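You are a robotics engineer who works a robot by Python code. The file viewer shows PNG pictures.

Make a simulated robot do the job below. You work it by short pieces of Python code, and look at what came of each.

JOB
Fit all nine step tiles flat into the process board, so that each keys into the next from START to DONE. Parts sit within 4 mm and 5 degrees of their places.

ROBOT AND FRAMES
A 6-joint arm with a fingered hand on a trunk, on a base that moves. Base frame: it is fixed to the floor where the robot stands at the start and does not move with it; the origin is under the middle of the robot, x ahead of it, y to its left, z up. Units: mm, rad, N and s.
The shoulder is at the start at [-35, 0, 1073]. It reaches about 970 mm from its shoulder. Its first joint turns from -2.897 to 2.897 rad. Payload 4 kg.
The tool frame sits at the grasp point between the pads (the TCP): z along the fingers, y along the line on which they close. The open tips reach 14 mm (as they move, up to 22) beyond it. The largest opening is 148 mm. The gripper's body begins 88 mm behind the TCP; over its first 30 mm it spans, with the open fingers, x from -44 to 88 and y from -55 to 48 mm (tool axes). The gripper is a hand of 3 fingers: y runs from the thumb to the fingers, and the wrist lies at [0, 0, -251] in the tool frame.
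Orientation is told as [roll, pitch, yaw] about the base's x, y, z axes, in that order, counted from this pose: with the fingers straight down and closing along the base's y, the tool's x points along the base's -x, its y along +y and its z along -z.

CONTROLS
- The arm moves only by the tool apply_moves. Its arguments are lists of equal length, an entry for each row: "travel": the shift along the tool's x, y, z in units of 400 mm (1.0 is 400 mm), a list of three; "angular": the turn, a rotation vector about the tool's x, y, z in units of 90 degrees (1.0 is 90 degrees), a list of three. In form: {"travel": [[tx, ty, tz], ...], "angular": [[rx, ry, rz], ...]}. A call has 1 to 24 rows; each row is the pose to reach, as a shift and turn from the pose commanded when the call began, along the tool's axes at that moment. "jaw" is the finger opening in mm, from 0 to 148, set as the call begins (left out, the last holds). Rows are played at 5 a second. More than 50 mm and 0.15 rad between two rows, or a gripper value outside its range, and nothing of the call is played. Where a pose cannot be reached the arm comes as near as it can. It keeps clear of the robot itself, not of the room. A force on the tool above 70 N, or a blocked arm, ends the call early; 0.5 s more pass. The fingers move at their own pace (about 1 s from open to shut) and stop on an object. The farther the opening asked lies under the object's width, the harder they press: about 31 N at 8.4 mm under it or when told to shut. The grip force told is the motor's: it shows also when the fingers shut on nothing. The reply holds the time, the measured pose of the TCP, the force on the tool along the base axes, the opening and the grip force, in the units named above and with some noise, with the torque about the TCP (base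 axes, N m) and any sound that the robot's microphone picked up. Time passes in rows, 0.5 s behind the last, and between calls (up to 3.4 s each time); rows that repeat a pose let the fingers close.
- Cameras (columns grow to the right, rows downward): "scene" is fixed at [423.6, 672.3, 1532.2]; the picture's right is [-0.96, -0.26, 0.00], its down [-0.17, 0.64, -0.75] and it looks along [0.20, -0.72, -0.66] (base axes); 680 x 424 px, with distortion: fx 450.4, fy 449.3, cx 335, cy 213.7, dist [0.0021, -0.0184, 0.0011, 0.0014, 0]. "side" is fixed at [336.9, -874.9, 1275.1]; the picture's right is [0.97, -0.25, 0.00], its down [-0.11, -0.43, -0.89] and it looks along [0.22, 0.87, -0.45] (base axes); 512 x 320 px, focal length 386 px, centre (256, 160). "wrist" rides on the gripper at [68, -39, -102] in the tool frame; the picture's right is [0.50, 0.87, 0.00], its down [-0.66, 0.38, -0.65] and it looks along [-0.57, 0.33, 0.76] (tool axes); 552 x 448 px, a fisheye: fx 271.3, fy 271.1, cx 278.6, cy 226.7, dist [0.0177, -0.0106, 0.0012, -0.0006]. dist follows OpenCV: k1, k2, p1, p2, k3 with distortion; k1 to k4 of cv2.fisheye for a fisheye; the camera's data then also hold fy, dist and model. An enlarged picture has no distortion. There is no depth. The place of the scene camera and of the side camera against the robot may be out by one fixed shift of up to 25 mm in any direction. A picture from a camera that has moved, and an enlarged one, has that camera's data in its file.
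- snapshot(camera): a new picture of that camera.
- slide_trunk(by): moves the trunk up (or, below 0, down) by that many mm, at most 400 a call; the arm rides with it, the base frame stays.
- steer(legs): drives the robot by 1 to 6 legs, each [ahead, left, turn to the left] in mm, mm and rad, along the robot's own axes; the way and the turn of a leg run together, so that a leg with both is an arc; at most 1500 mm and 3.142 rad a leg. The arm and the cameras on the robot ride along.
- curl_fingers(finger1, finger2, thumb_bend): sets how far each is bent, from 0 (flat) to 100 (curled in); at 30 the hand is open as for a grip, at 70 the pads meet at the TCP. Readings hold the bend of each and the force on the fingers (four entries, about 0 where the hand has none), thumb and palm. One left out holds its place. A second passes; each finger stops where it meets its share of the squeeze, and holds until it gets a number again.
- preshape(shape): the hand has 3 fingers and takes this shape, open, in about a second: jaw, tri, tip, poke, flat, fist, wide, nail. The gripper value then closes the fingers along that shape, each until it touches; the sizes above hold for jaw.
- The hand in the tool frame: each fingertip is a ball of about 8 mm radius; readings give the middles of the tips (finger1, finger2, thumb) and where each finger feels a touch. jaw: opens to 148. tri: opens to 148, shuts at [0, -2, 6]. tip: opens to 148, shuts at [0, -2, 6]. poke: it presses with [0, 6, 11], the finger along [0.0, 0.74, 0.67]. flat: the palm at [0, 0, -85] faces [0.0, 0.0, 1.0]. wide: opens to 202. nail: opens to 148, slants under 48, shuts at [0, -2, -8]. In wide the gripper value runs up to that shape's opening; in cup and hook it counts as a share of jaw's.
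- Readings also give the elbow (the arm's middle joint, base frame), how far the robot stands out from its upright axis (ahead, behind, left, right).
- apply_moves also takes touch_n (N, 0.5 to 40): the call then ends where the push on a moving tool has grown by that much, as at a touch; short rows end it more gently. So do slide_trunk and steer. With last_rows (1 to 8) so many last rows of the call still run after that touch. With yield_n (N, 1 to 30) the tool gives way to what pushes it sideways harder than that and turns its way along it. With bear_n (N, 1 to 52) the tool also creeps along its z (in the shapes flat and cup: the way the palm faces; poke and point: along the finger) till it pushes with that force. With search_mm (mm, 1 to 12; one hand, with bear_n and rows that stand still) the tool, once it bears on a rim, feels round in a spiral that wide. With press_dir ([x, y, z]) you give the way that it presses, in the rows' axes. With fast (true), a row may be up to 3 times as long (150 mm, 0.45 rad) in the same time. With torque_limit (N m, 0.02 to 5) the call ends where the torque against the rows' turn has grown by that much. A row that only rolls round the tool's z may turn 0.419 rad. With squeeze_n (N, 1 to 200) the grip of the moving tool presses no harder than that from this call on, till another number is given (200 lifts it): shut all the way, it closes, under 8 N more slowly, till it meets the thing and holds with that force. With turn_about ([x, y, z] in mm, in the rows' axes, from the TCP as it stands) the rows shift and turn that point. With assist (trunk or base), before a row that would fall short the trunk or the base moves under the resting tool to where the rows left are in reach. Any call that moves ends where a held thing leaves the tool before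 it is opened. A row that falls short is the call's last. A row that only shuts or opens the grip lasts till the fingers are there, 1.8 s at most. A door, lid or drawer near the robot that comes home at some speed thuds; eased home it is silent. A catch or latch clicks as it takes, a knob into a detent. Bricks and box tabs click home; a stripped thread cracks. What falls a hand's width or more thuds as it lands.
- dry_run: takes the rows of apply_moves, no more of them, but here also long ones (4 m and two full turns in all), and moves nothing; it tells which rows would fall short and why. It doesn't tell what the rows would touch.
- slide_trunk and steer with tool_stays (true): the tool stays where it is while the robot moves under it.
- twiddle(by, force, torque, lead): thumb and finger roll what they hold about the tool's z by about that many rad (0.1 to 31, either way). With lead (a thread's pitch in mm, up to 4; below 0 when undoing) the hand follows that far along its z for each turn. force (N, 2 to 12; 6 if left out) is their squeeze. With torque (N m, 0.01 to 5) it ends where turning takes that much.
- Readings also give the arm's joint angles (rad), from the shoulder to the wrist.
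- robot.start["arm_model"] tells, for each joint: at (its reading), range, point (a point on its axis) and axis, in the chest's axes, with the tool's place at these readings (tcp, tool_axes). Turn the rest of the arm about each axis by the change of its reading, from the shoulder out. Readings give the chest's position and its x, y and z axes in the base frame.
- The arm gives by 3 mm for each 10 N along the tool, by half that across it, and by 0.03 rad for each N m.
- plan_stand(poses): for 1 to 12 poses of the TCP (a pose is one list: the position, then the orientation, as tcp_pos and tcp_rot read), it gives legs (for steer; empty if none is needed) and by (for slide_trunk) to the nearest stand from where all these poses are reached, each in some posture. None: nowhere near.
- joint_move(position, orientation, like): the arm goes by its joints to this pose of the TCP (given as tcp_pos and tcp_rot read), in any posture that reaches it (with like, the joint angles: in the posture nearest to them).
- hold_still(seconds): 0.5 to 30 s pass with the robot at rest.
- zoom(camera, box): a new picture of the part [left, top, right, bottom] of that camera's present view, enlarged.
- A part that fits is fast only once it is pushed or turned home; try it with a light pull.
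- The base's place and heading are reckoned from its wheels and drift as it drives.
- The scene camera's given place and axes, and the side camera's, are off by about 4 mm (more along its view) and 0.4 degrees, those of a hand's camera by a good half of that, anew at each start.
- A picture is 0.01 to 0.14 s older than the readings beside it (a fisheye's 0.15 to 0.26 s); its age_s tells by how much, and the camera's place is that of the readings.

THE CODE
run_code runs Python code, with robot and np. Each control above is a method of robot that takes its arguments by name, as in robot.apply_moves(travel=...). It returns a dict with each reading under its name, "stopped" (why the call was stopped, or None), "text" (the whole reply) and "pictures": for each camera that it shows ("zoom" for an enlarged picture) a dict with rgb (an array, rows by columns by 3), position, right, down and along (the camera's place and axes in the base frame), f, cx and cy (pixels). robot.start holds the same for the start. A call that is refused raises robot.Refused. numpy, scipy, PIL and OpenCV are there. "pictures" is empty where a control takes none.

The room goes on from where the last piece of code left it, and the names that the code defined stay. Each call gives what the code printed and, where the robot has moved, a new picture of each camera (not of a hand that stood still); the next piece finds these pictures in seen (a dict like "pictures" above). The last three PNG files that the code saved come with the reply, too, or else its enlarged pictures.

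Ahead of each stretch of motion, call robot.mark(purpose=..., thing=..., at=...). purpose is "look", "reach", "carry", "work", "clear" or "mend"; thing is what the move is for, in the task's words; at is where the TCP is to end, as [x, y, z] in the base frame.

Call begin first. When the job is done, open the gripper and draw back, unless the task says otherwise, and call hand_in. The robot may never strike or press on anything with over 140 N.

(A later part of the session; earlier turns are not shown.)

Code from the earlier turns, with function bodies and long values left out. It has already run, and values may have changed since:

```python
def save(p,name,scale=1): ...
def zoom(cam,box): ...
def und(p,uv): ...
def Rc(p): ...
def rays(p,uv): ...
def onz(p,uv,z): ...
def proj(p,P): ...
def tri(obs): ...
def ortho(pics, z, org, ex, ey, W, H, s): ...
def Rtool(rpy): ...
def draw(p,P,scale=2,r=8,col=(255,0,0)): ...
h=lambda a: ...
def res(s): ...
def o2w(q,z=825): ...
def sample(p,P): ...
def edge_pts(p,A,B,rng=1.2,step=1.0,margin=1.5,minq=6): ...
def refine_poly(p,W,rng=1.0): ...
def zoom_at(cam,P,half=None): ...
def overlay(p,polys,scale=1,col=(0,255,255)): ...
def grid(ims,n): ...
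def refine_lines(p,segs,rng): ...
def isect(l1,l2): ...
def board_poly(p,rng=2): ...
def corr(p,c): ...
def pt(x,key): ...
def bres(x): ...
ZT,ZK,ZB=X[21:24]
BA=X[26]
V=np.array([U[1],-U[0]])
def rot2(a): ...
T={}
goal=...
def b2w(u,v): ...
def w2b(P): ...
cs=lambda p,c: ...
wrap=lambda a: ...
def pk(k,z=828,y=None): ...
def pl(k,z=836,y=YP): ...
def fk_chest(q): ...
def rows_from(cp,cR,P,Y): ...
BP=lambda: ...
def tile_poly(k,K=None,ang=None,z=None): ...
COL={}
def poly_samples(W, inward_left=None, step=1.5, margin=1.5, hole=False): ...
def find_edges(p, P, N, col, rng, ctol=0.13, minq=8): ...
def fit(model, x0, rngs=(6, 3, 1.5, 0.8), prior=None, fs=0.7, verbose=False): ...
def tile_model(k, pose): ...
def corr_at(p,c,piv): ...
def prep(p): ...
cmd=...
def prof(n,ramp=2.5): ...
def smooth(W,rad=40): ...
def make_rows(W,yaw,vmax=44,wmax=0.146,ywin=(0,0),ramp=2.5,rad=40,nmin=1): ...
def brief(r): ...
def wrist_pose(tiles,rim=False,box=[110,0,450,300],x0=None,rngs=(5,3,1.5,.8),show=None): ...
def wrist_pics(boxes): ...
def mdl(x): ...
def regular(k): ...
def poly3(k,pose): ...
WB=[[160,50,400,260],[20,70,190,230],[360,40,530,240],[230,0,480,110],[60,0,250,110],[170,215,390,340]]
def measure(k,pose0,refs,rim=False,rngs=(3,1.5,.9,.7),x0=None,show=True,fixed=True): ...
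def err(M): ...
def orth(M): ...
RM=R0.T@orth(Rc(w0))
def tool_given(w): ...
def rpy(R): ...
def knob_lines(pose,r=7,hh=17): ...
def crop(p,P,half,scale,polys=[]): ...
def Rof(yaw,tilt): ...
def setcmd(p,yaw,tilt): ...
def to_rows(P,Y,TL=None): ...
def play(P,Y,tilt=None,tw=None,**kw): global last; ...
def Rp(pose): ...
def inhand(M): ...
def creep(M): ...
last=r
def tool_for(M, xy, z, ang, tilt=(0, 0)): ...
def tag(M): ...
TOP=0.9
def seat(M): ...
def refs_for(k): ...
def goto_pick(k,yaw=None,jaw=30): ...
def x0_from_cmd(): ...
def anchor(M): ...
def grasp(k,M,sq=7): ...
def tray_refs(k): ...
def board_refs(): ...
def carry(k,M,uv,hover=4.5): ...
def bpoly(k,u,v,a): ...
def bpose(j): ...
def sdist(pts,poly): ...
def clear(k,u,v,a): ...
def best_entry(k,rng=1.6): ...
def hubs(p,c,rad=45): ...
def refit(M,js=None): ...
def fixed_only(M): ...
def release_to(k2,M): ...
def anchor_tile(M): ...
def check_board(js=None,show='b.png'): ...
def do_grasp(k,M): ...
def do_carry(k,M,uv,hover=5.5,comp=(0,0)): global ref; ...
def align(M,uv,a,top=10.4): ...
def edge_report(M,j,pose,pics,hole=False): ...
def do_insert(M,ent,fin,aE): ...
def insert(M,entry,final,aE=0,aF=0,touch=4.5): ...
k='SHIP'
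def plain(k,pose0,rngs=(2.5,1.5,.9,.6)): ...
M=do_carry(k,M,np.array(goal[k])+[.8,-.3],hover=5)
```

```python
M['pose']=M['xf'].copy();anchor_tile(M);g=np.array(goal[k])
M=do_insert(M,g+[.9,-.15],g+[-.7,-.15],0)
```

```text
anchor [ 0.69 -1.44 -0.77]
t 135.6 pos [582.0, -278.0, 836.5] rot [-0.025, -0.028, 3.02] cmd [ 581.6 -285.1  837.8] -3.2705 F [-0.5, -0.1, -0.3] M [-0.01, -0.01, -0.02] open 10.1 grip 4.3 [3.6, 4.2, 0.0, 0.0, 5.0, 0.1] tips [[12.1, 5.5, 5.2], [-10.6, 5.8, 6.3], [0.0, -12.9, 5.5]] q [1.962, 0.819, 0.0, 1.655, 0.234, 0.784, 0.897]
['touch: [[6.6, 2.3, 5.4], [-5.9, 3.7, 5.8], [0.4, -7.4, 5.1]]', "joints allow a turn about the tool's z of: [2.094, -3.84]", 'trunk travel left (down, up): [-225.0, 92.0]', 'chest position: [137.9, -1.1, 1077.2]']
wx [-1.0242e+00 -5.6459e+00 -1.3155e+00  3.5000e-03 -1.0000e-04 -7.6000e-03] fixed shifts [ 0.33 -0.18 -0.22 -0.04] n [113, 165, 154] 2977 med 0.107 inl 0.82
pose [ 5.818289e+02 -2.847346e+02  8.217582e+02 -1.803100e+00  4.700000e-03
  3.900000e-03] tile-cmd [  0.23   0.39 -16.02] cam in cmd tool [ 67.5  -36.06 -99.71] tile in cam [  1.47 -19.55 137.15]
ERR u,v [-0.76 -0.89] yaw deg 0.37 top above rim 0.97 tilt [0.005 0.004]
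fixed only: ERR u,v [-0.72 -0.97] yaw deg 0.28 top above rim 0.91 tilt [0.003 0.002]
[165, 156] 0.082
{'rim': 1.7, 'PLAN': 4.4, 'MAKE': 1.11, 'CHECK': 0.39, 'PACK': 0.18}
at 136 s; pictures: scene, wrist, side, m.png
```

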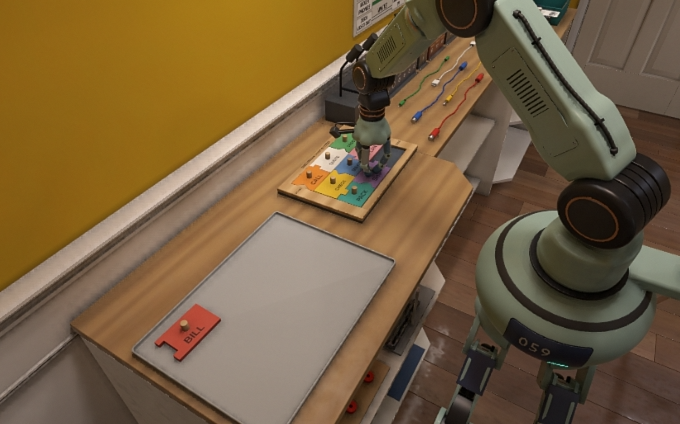

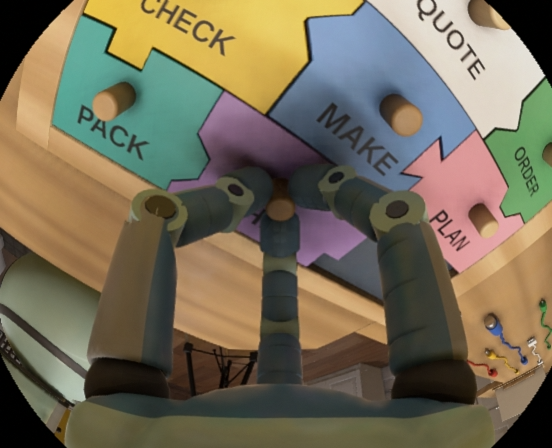

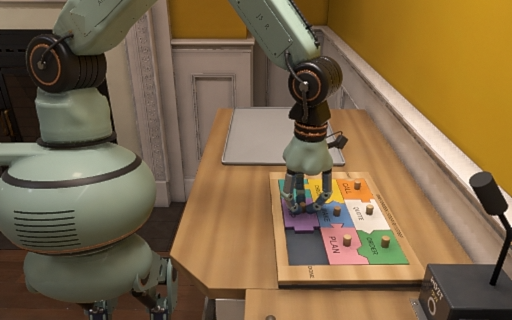

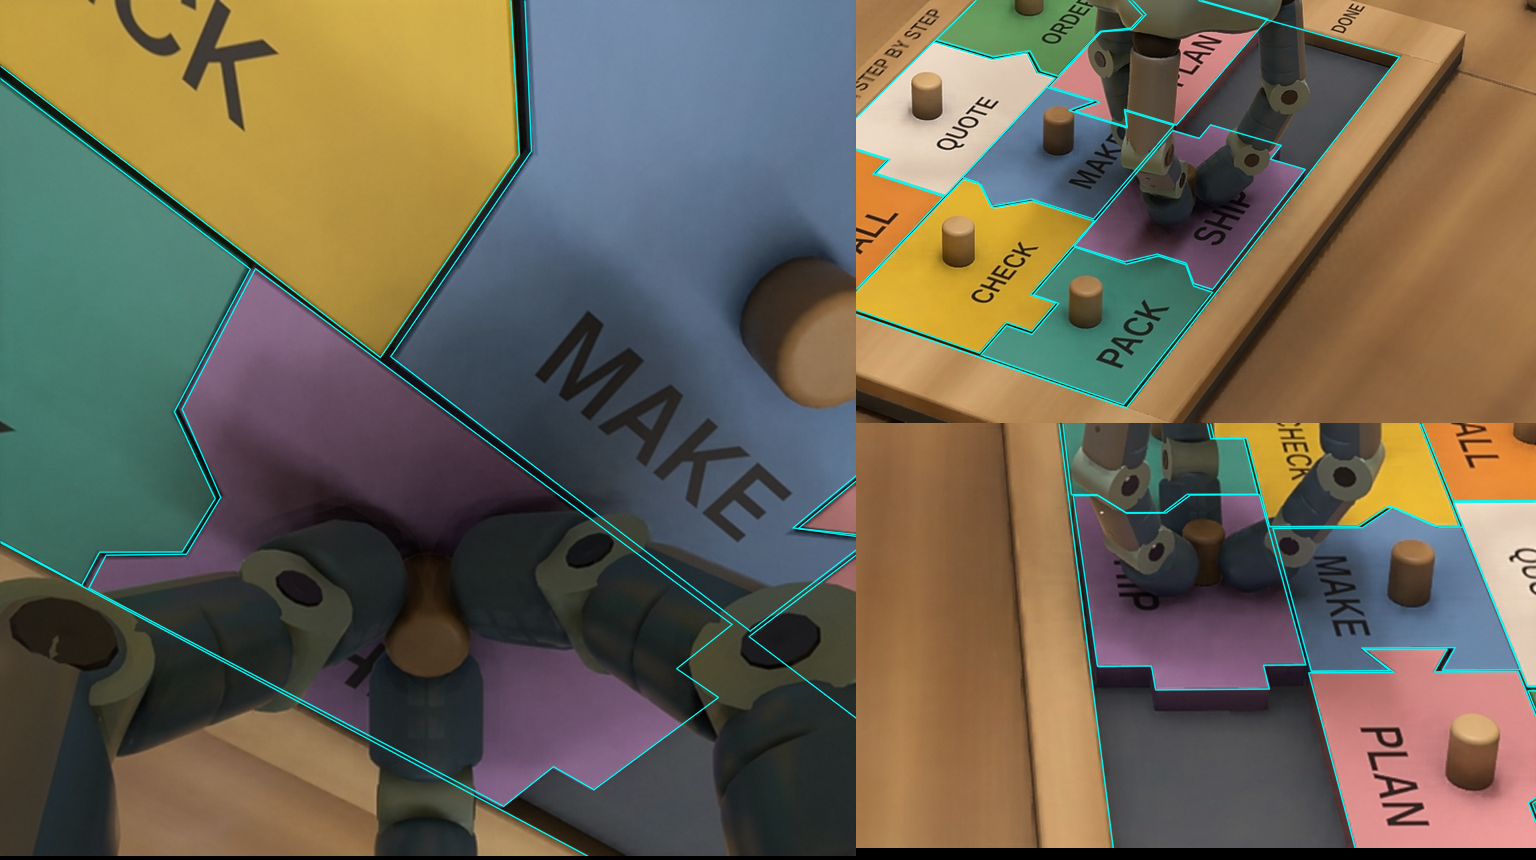

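```python
tgt=cmd['p']+np.r_[V*.7,0]
robot.mark(purpose='work',thing='SHIP tile',at=[float(v) for v in tgt])
r=play([tgt],[cmd['yaw']-.005]);brief(r)
M=measure(k,M['xf']+np.r_[V*.6,0,-.004,0,0],board_refs(),rim=True,rngs=(1.5,.9,.6,.45),x0=M['wx']);err(M);M['xf']=fixed_only(M)
M['pose']=M['xf'].copy();seat(M);best_entry('BILL')
```

```text
t 136.1 pos [580.6, -279.8, 838.0] rot [-0.033, -0.03, 3.015] cmd [ 580.9 -285.   837.8] -3.2755 F [0.4, -0.5, -0.1] M [-0.02, -0.06, 0.0] open 10.1 grip 5.0 [4.1, 4.2, 0.0, 0.0, 4.6, 0.1] tips [[12.1, 5.5, 5.2], [-10.6, 5.8, 6.3], [0.0, -12.9, 5.5]] q [1.965, 0.82, 0.0, 1.655, 0.239, 0.791, 0.899]
['touch: [[6.8, 2.2, 6.2], [-5.1, 4.3, 6.1], [0.4, -7.4, 5.1]]', "joints allow a turn about the tool's z of: [2.094, -3.84]", 'trunk travel left (down, up): [-225.0, 92.0]', 'chest position: [137.9, -1.4, 1077.2]']
wx [ 1.9950e-01 -4.0288e+00 -1.3732e+00 -4.8000e-03 -2.3000e-03  2.5000e-03] fixed shifts [ 0.3  -0.16 -0.18  0.  ] n [65, 165, 153] 2946 med 0.103 inl 0.86
pose [ 5.808012e+02 -2.843888e+02  8.216740e+02 -1.808500e+00  1.700000e-03
  3.000000e-04] tile-cmd [ -0.12   0.57 -16.1 ] cam in cmd tool [ 67.94 -36.33 -99.15] tile in cam [  0.8  -18.67 137.32]
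ERR u,v [-0.85  0.19] yaw deg 0.06 top above rim 0.88 tilt [0.002 0.   ]
fixed only: ERR u,v [-0.86  0.19] yaw deg 0.07 top above rim 0.87 tilt [0.002 0.   ]
[165, 156] 0.065
entry [0.    0.3   0.    0.672] {'rim': np.float64(0.67), 'PLAN': np.float64(1.69), 'MAKE': np.float64(2.63), 'SHIP': np.float64(0.77)}
at 136 s; pictures: scene, wrist, side, m.png
```

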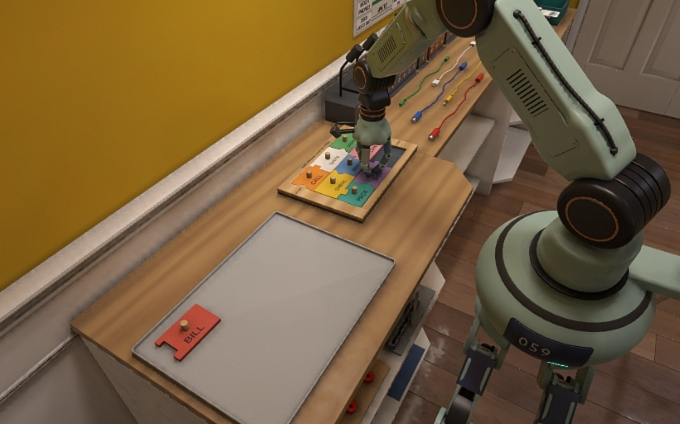

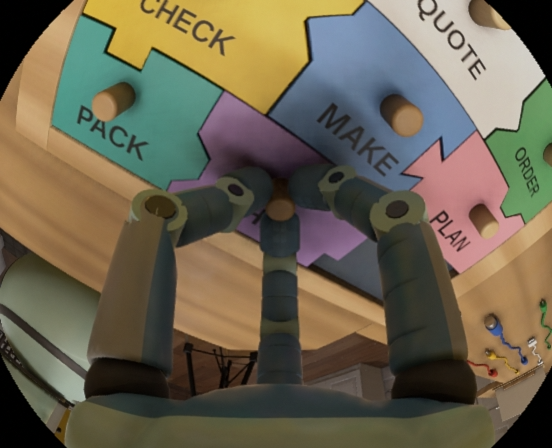

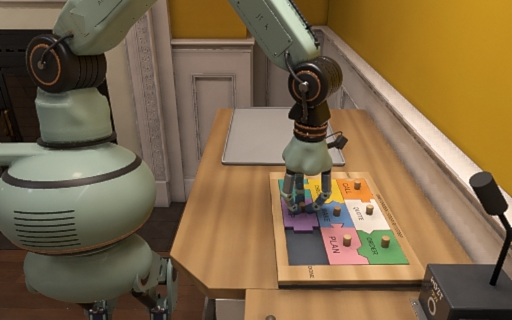

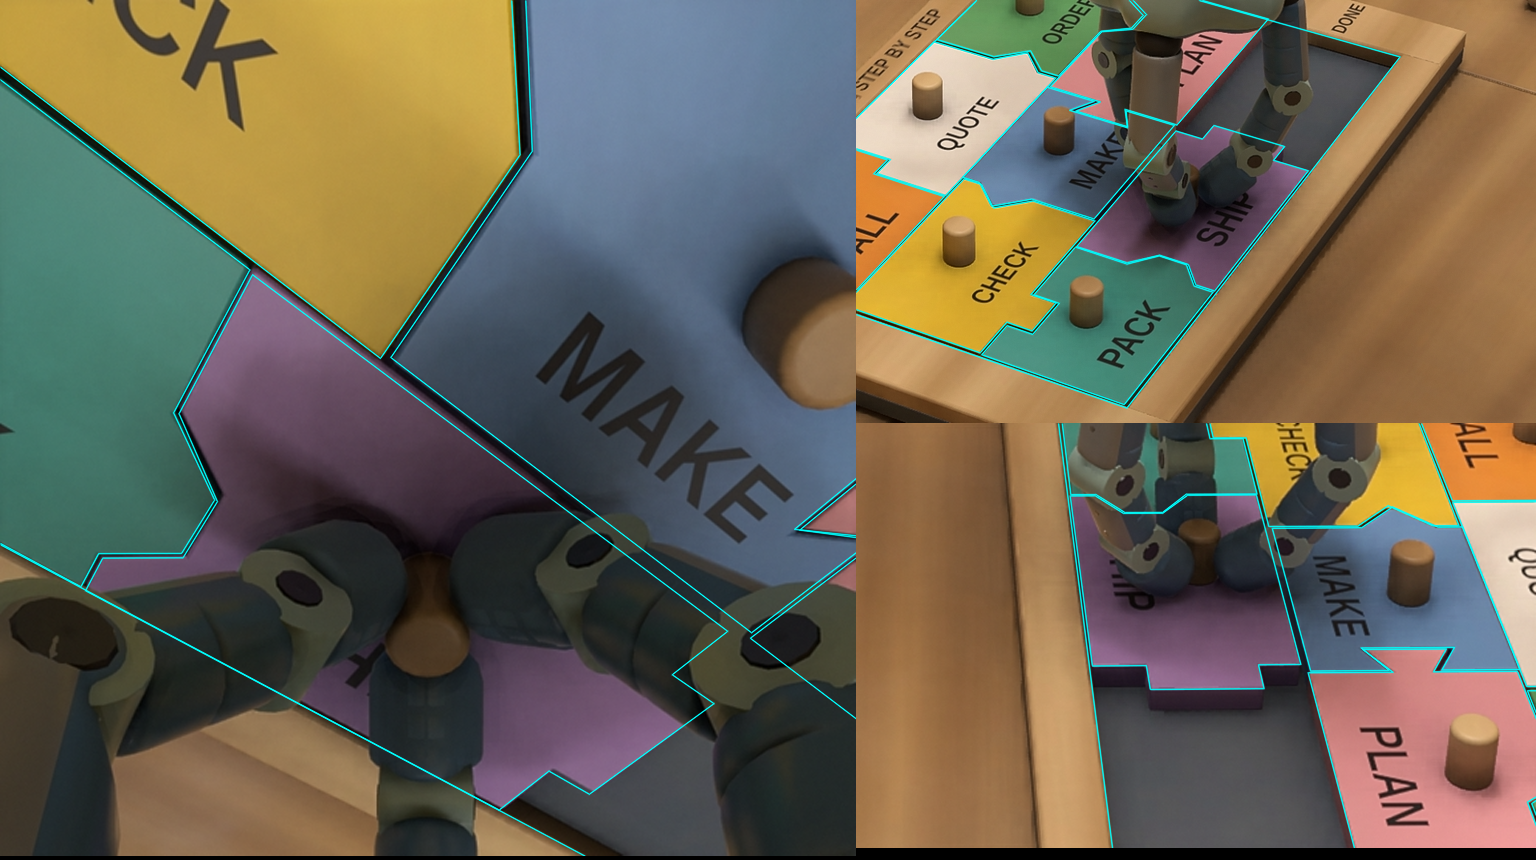

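```python
setcmd(np.r_[M['pose'][:2]-(cmd['R']@[0,0,17.])[:2],ZB+TOP+17.0-0.4],cmd['yaw'],cmd['tilt'])
k='BILL'
r=goto_pick(k)
M=plain(k,np.r_[T[k]['pose'],0,0])
pg,Rg=tool_given(zoom('wrist',WB[0]));print('z by given',round(pg[2]+2.6-1.9-cmd['p'][2],2),'by reading',round(last['tcp_pos'][2]+1.3-cmd['p'][2],2))
```

```text
t 140.4 pos [809.4, 271.8, 853.2] rot [-0.005, 0.001, 3.012] cmd [813.3 264.1 854.4] -3.2755 F [-0.6, 0.8, -0.6] M [0.02, 0.0, -0.03] open 30.1 grip 0.1 [0.0, 0.0, 0.0, 0.0, 0.1, 0.1] tips [[19.6, 11.7, 6.2], [-19.8, 11.8, 5.8], [0.2, -23.7, 5.9]] q [1.009, 1.129, 0.0, 0.637, 0.152, 1.285, 2.0]
["joints allow a turn about the tool's z of: [0.873, -4.887]", 'trunk travel left (down, up): [-225.0, 92.0]', 'chest position: [137.9, -1.1, 1077.2]']
pose [ 0.128 -0.255 -0.074  0.002] [ 0.005 -0.004] [190, 160] tile in cam [  1.51 -34.72 156.06] tile off grip (world) [-2.000e-02 -0.000e+00 -2.516e+01] wx [ 3.966e+00 -8.911e+00 -2.652e+00  1.600e-02  3.000e-03 -5.000e-03]
z by given 1.22 by reading 0.09
at 140 s; pictures: scene, wrist, side, m.png
```

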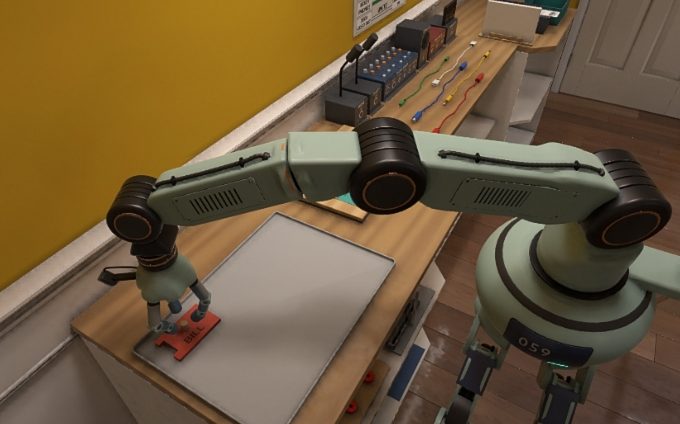

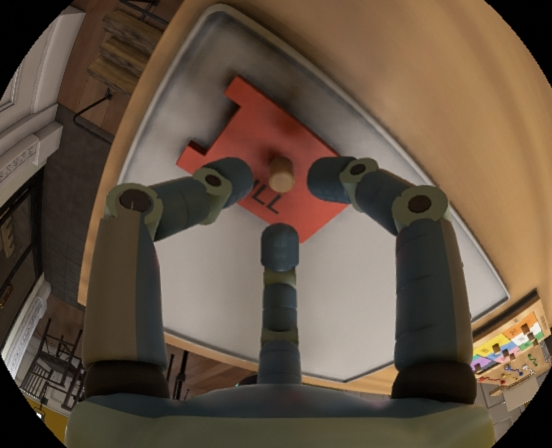

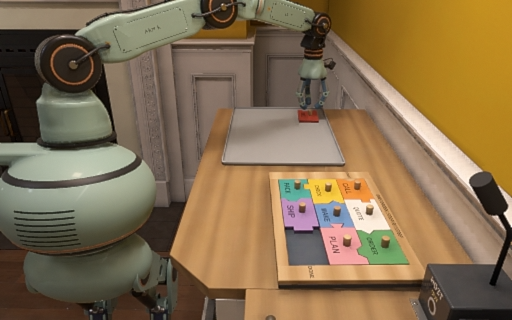

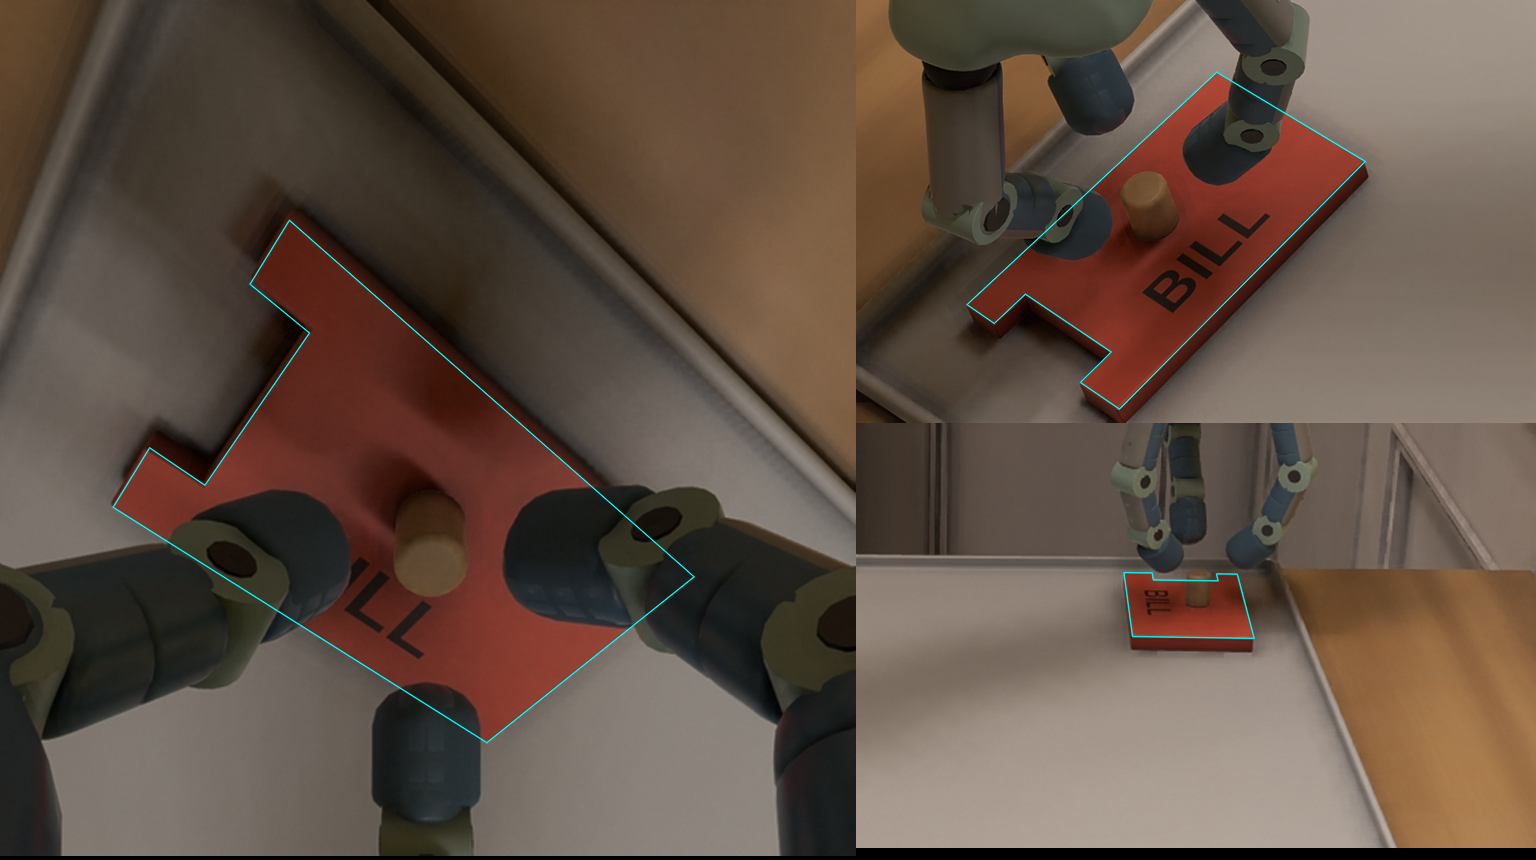

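```python
setcmd(np.r_[M['pose'][:2],cmd['p'][2]+.3],cmd['yaw'],cmd['tilt'])
M['pose'][2]=ZT
r=grasp(k,M)
M=plain(k,np.r_[M['pose'][:4],0,0])
```

```text
t 142.0 pos [809.9, 272.1, 830.5] rot [-0.005, 0.001, 3.012] cmd [813.4 263.9 830.4] -3.2755 F [0.2, -0.9, -0.5] M [-0.01, 0.02, 0.01] open 30.1 grip 0.1 [0.0, 0.0, 0.0, 0.1, 0.1, 0.1] tips [[19.6, 11.7, 6.2], [-19.8, 11.8, 5.8], [0.2, -23.7, 5.9]] q [1.004, 1.155, 0.0, 0.649, 0.154, 1.244, 2.0]
["joints allow a turn about the tool's z of: [0.873, -4.887]", 'trunk travel left (down, up): [-225.0, 92.0]', 'chest position: [137.9, -1.1, 1077.2]']
t 143.4 pos [810.0, 272.0, 830.7] rot [-0.005, 0.001, 3.012] cmd [813.4 263.9 830.4] -3.2755 F [0.5, -0.5, 0.6] M [-0.01, -0.01, 0.02] open 10.0 grip 6.9 [6.2, 6.5, 0.1, 0.1, 5.9, 0.0] tips [[12.5, 6.1, 5.8], [-9.9, 5.9, 6.7], [0.1, -12.6, 6.3]] q [1.004, 1.155, 0.0, 0.649, 0.154, 1.244, 2.0]
['mean force: [0.21, -0.03, 0.07]', 'touch: [[7.5, 3.4, 6.0], [-5.2, 2.6, 6.5], [0.3, -7.2, 6.4]]', "joints allow a turn about the tool's z of: [0.873, -4.887]", 'trunk travel left (down, up): [-225.0, 92.0]', 'chest position: [137.9, -1.2, 1077.2]']
pose [-0.367  1.128  0.443  0.032] [ 0.013 -0.012] [134, 127] tile in cam [  1.05 -19.54 137.75] tile off grip (world) [ 0.24  0.59 -1.38] wx [ 3.220e+00 -8.331e+00 -1.520e+00  2.400e-02 -1.000e-03  1.000e-02]
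at 143 s; pictures: scene, wrist, side, m.png
```

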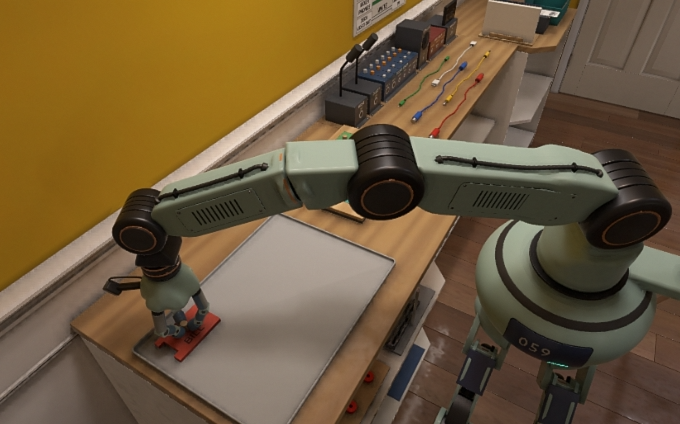

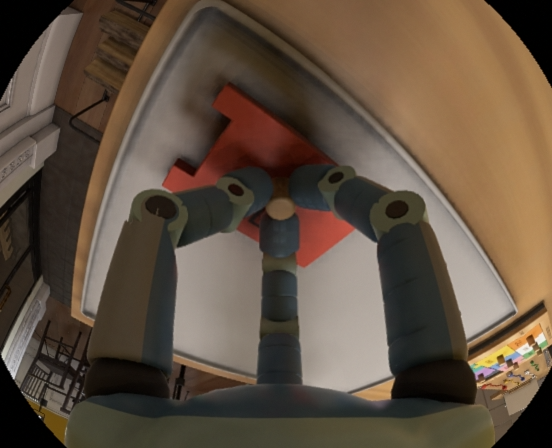

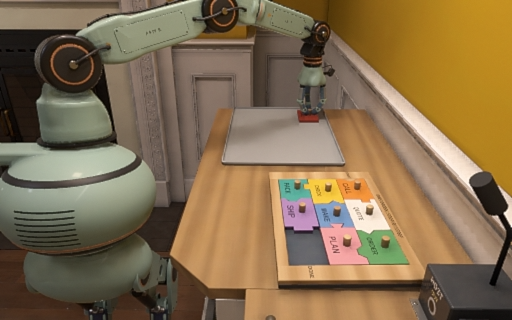

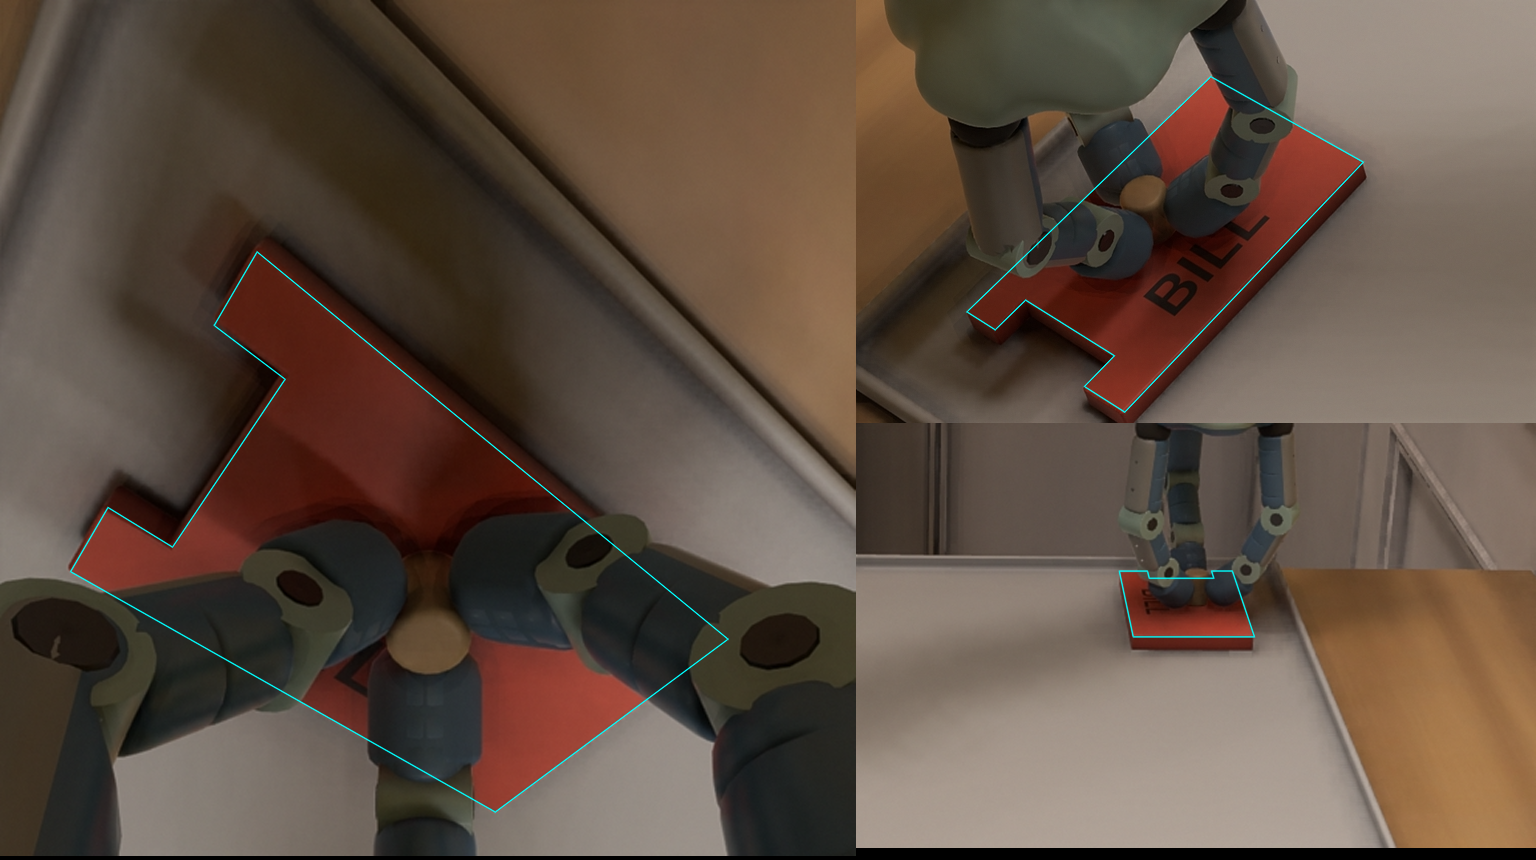

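```python
M=do_carry(k,M,np.array(goal[k])+[0,.2],hover=6)
ent,aE=best_entry(k)
```

```text
23 rows 0.032 every row is in reach
t 148.3 pos [557.6, -379.8, 848.9] rot [-0.003, 0.002, 3.048] cmd [ 557.  -385.6  851.8] -3.2433 F [-0.5, 0.2, -0.7] M [-0.01, -0.01, -0.02] open 10.9 grip 7.1 [6.2, 6.0, 0.0, 0.0, 6.0, 0.0] tips [[11.8, 6.9, 5.5], [-9.9, 5.9, 6.7], [-0.7, -11.9, 5.2]] q [2.128, 0.901, 0.0, 1.492, 0.197, 0.848, 0.747]
['touch: [[7.3, 3.9, 6.7], [-5.4, 3.5, 5.6], [-0.2, -7.0, 4.6]]', "joints allow a turn about the tool's z of: [2.269, -3.665]", 'trunk travel left (down, up): [-225.0, 92.0]', 'chest position: [137.9, -1.2, 1077.2]']
wx [-2.4689e+00 -5.8339e+00  1.0343e+00  4.8000e-03  7.0000e-04 -6.6000e-03] fixed shifts [ 0.42 -0.23 -0.29 -0.05] n [69, 160, 151] 2397 med 0.111 inl 0.78
pose [ 5.571233e+02 -3.842794e+02  8.330748e+02 -1.807100e+00  3.990000e-02
 -1.890000e-02] tile-cmd [  0.09   1.31 -18.77] cam in cmd tool [  63.79  -37.82 -101.39] tile in cam [  0.38 -22.38 139.09]
ERR u,v [-0.09 -0.43] yaw deg 0.14 top above rim 12.28 tilt [ 0.04  -0.019]
in-hand shift (tool) [ 0.77 -1.22  2.86] turn [ 0.048  0.004 -0.018]
fixed only: ERR u,v [ 0.48 -0.45] yaw deg -0.05 top above rim 12.23 tilt [ 0.032 -0.015]
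[167, 146] 0.073
refit ORDER [-0.02 -0.33] -0.29 was [ 0.05 -0.12] -0.01 519 0.78
refit PLAN [ 0.52 -0.36] -0.07 was [ 0.49 -0.4 ] -0.0 693 0.91
refit MAKE [ 0.46 -1.04] 0.03 was [ 0.29 -1.34] 0.08 573 0.84
refit SHIP [-0.99  0.22] 0.03 was [-0.86  0.19] 0.07 644 0.85
entry [0.    0.3   0.    0.672] {'rim': np.float64(0.67), 'PLAN': np.float64(1.58), 'MAKE': np.float64(2.3), 'SHIP': np.float64(0.7)}
at 148 s; pictures: scene, wrist, side, m.png
```

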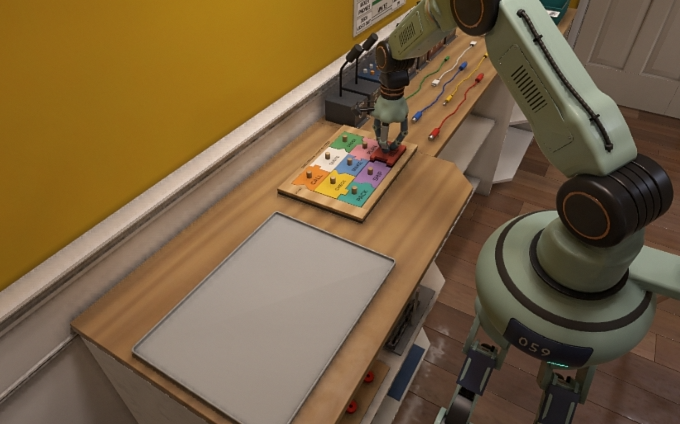

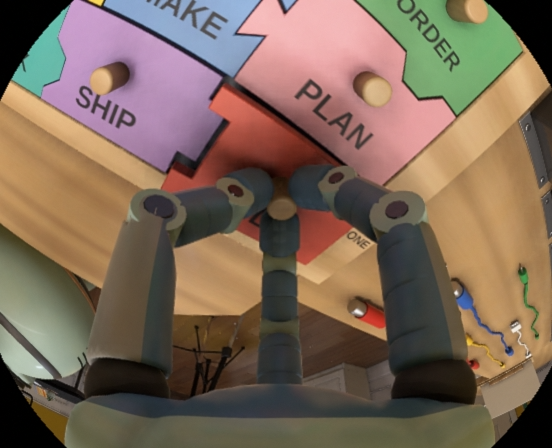

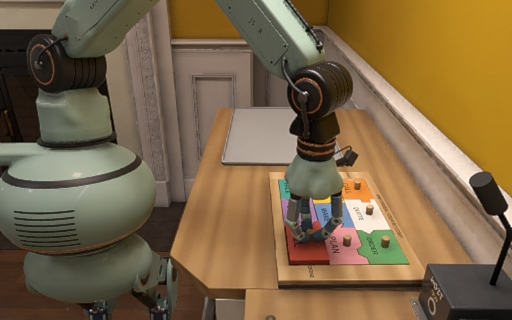

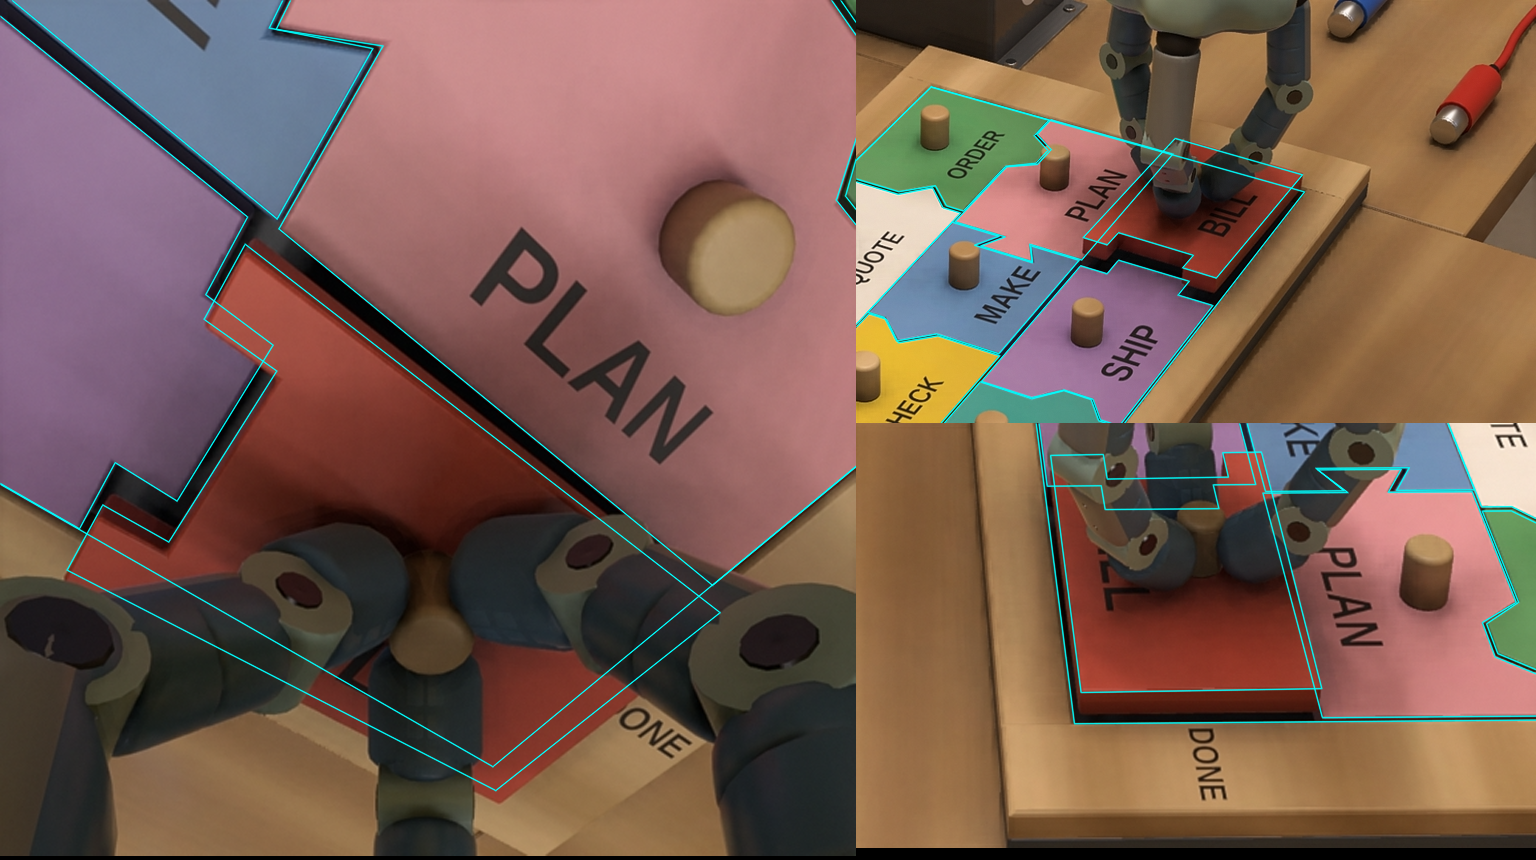

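```python
M['pose']=M['xf'].copy();anchor_tile(M);g=np.array(goal[k])
pred=align(M,g+[-.4,.25],0,top=10.5)
M=measure(k,pred,board_refs(),rim=True,rngs=(3,1.5,.9,.6),x0=x0_from_cmd());err(M);M['xf']=fixed_only(M)
refit(M,['SHIP','PLAN'])
pics={'wrist':M['W'],'scene':M['F'][:1],'side':M['F'][1:]}
for j,po in ((k,M['pose']),('SHIP',T['SHIP']['pose']),('rim',None)):
    if j!='rim': print(T[j]['loc'].round(1).tolist())
    edge_report(M,j,po,pics)
print(clear(k,*w2b(M['xf'][:2]),wrap(M['xf'][3]-BA)));ent,aE=best_entry(k)
```

```text
anchor [-0.02  0.75 -1.63]
t 149.4 pos [557.3, -378.8, 848.6] rot [0.03, -0.013, 3.047] cmd [ 556.8 -383.3  848.5] -3.2424 F [0.3, 0.6, 0.2] M [0.03, 0.0, -0.01] open 10.9 grip 7.2 [6.3, 5.9, 0.0, 0.1, 5.9, 0.0] tips [[11.8, 6.9, 5.5], [-9.9, 5.9, 6.7], [-0.7, -11.9, 5.2]] q [2.11, 0.892, 0.0, 1.51, 0.154, 0.824, 0.792]
['touch: [[6.7, 4.0, 6.5], [-4.8, 3.5, 5.7], [-0.3, -7.7, 4.9]]', "joints allow a turn about the tool's z of: [2.094, -3.665]", 'trunk travel left (down, up): [-225.0, 92.0]', 'chest position: [137.9, -1.1, 1077.2]']
wx [-3.8010e+00 -6.4568e+00 -2.9817e+00  7.4000e-03 -9.0000e-04 -6.2000e-03] fixed shifts [ 0.44 -0.11 -0.34 -0.04] n [122, 137, 147] 2351 med 0.088 inl 0.86
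pose [ 5.564533e+02 -3.837001e+02  8.325965e+02 -1.804000e+00  1.220000e-02
 -7.000000e-03] tile-cmd [ -0.34  -0.43 -15.88] cam in cmd tool [ 64.45 -40.51 -97.94] tile in cam [  1.39 -19.76 135.77]
ERR u,v [-0.5   0.36] yaw deg 0.32 top above rim 11.81 tilt [ 0.012 -0.007]
fixed only: ERR u,v [-0.18  0.1 ] yaw deg -0.01 top above rim 11.09 tilt [0.002 0.001]
[164, 157] 0.069
refit SHIP [-0.95  0.22] 0.03 was [-0.99  0.22] 0.03 620 0.84
refit PLAN [ 0.51 -0.35] -0.09 was [ 0.52 -0.36] -0.07 737 0.92
[[-51.2, 26.5], [51.2, 26.5], [51.2, -38.5], [-51.2, -38.5], [-51.2, -22.3], [-39.3, -22.3], [-39.3, 14.5], [-51.2, 14.5]]
BILL wrist 0:-0.57(33) 1:-0.08(27) 2:+0.46(17) 3:+0.49(9) 4:+0.08(6) 5:-0.17(23) 6:-0.24(6) 7:+0.11(6)
BILL scene 0:-0.07(30) 1:+0.26(21) 2:+0.01(67) 3:+1.24(7) 4:-0.13(6) 5:+1.13(13) 6:+0.07(6)
BILL side 0:-0.01(36) 1:+0.06(42) 2:+1.02(65) 6:+0.28(6)
[[-49.2, 26.5], [49.2, 26.5], [49.2, 13.2], [61.4, 13.2], [61.4, -21.7], [49.2, -21.7], [49.2, -38.5], [-49.2, -38.5], [-49.2, -29.8], [-37.9, -20.9], [-37.9, -7.4], [-49.2, 2.5]]
SHIP wrist 0:+0.03(64) 1:-0.46(7) 3:-0.69(6) 4:-0.11(5) 5:-0.49(10) 6:+0.04(64) 7:+0.64(4) 8:-0.17(8) 9:+0.01(8) 10:-0.00(9) 11:+0.51(14)
SHIP scene 0:-0.01(64) 1:+0.12(7) 2:+0.23(6) 5:+0.07(10) 6:-0.08(64) 8:-0.28(8) 9:-0.49(8) 10:-0.46(9) 11:-0.24(14)
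SHIP side 0:-0.09(11) 6:-0.11(19)
rim wrist 0:-0.02(37) 1:-0.53(79) 2:-0.93(90)
rim scene 0:-0.02(46) 1:-0.68(67) 2:-0.33(84)
rim side 1:+0.01(81) 2:-1.05(92)
{'rim': np.float64(0.870513916015625), 'PLAN': np.float64(1.3681689145091283), 'MAKE': np.float64(2.0860810409658392), 'SHIP': np.float64(0.4828570963222059)}
entry [0.    0.3   0.    0.672] {'rim': np.float64(0.67), 'PLAN': np.float64(1.57), 'MAKE': np.float64(2.3), 'SHIP': np.float64(0.69)}
at 149 s; pictures: scene, wrist, side, m.png
```

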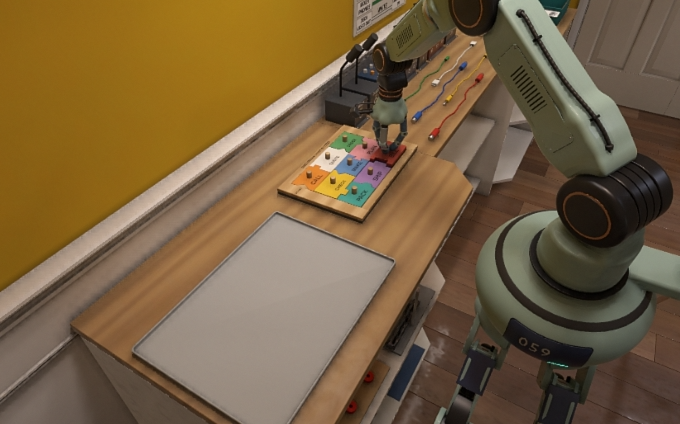

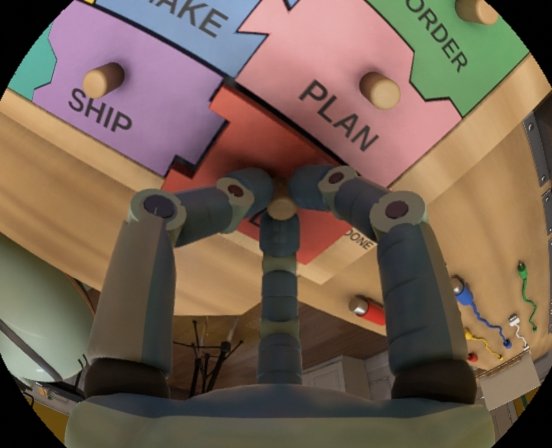

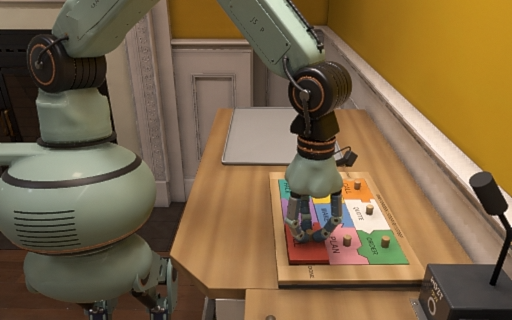

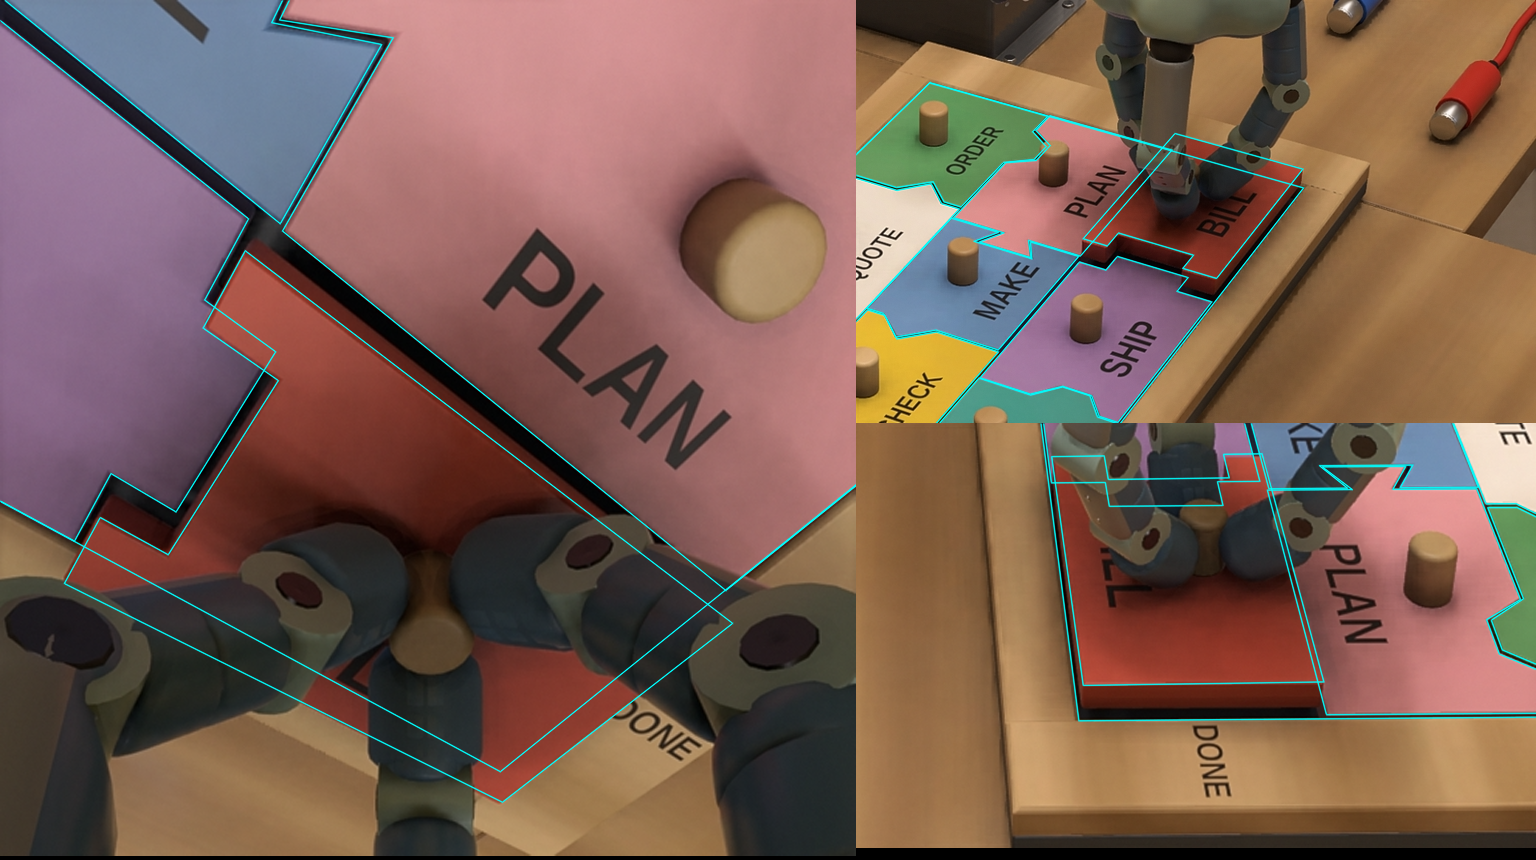

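```python
M['pose']=M['xf'].copy()
M=do_insert(M,g+[-.35,.28],g+[-.35,.2],0)
```

```text
t 152.0 pos [557.1, -378.0, 837.5] rot [0.03, -0.013, 3.047] cmd [ 556.7 -383.1  837.2] -3.2424 F [-0.5, -0.2, 0.7] M [-0.02, 0.0, 0.03] open 11.0 grip 7.2 [7.0, 6.3, 0.0, 0.1, 5.9, 0.0] tips [[11.4, 6.9, 5.8], [-9.9, 5.9, 6.7], [-0.7, -11.9, 5.2]] q [2.107, 0.909, 0.0, 1.511, 0.157, 0.803, 0.789]
['touch: [[6.8, 4.8, 6.2], [-5.0, 4.1, 5.6], [-0.1, -6.5, 4.8]]', "joints allow a turn about the tool's z of: [2.094, -3.665]", 'trunk travel left (down, up): [-225.0, 92.0]', 'chest position: [137.8, -1.1, 1077.2]']
wx [-2.1651e+00 -6.9651e+00 -1.8358e+00  5.3000e-03 -7.0000e-04 -7.4000e-03] fixed shifts [ 0.44 -0.16 -0.35 -0.04] n [122, 148, 151] 2443 med 0.088 inl 0.88
pose [ 5.567486e+02 -3.835832e+02  8.219268e+02 -1.795100e+00  2.600000e-03
  5.600000e-03] tile-cmd [  0.03  -0.53 -15.26] cam in cmd tool [ 65.24 -40.86 -99.38] tile in cam [  1.26 -19.92 136.75]
ERR u,v [-0.68  0.1 ] yaw deg 0.83 top above rim 1.14 tilt [0.003 0.006]
fixed only: ERR u,v [-0.32 -0.12] yaw deg 0.74 top above rim 0.71 tilt [-0.002  0.003]
[161, 148] 0.055
{'rim': 0.44, 'PLAN': 0.49, 'MAKE': 2.51, 'SHIP': 0.8}
at 152 s; pictures: scene, wrist, side, m.png
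```

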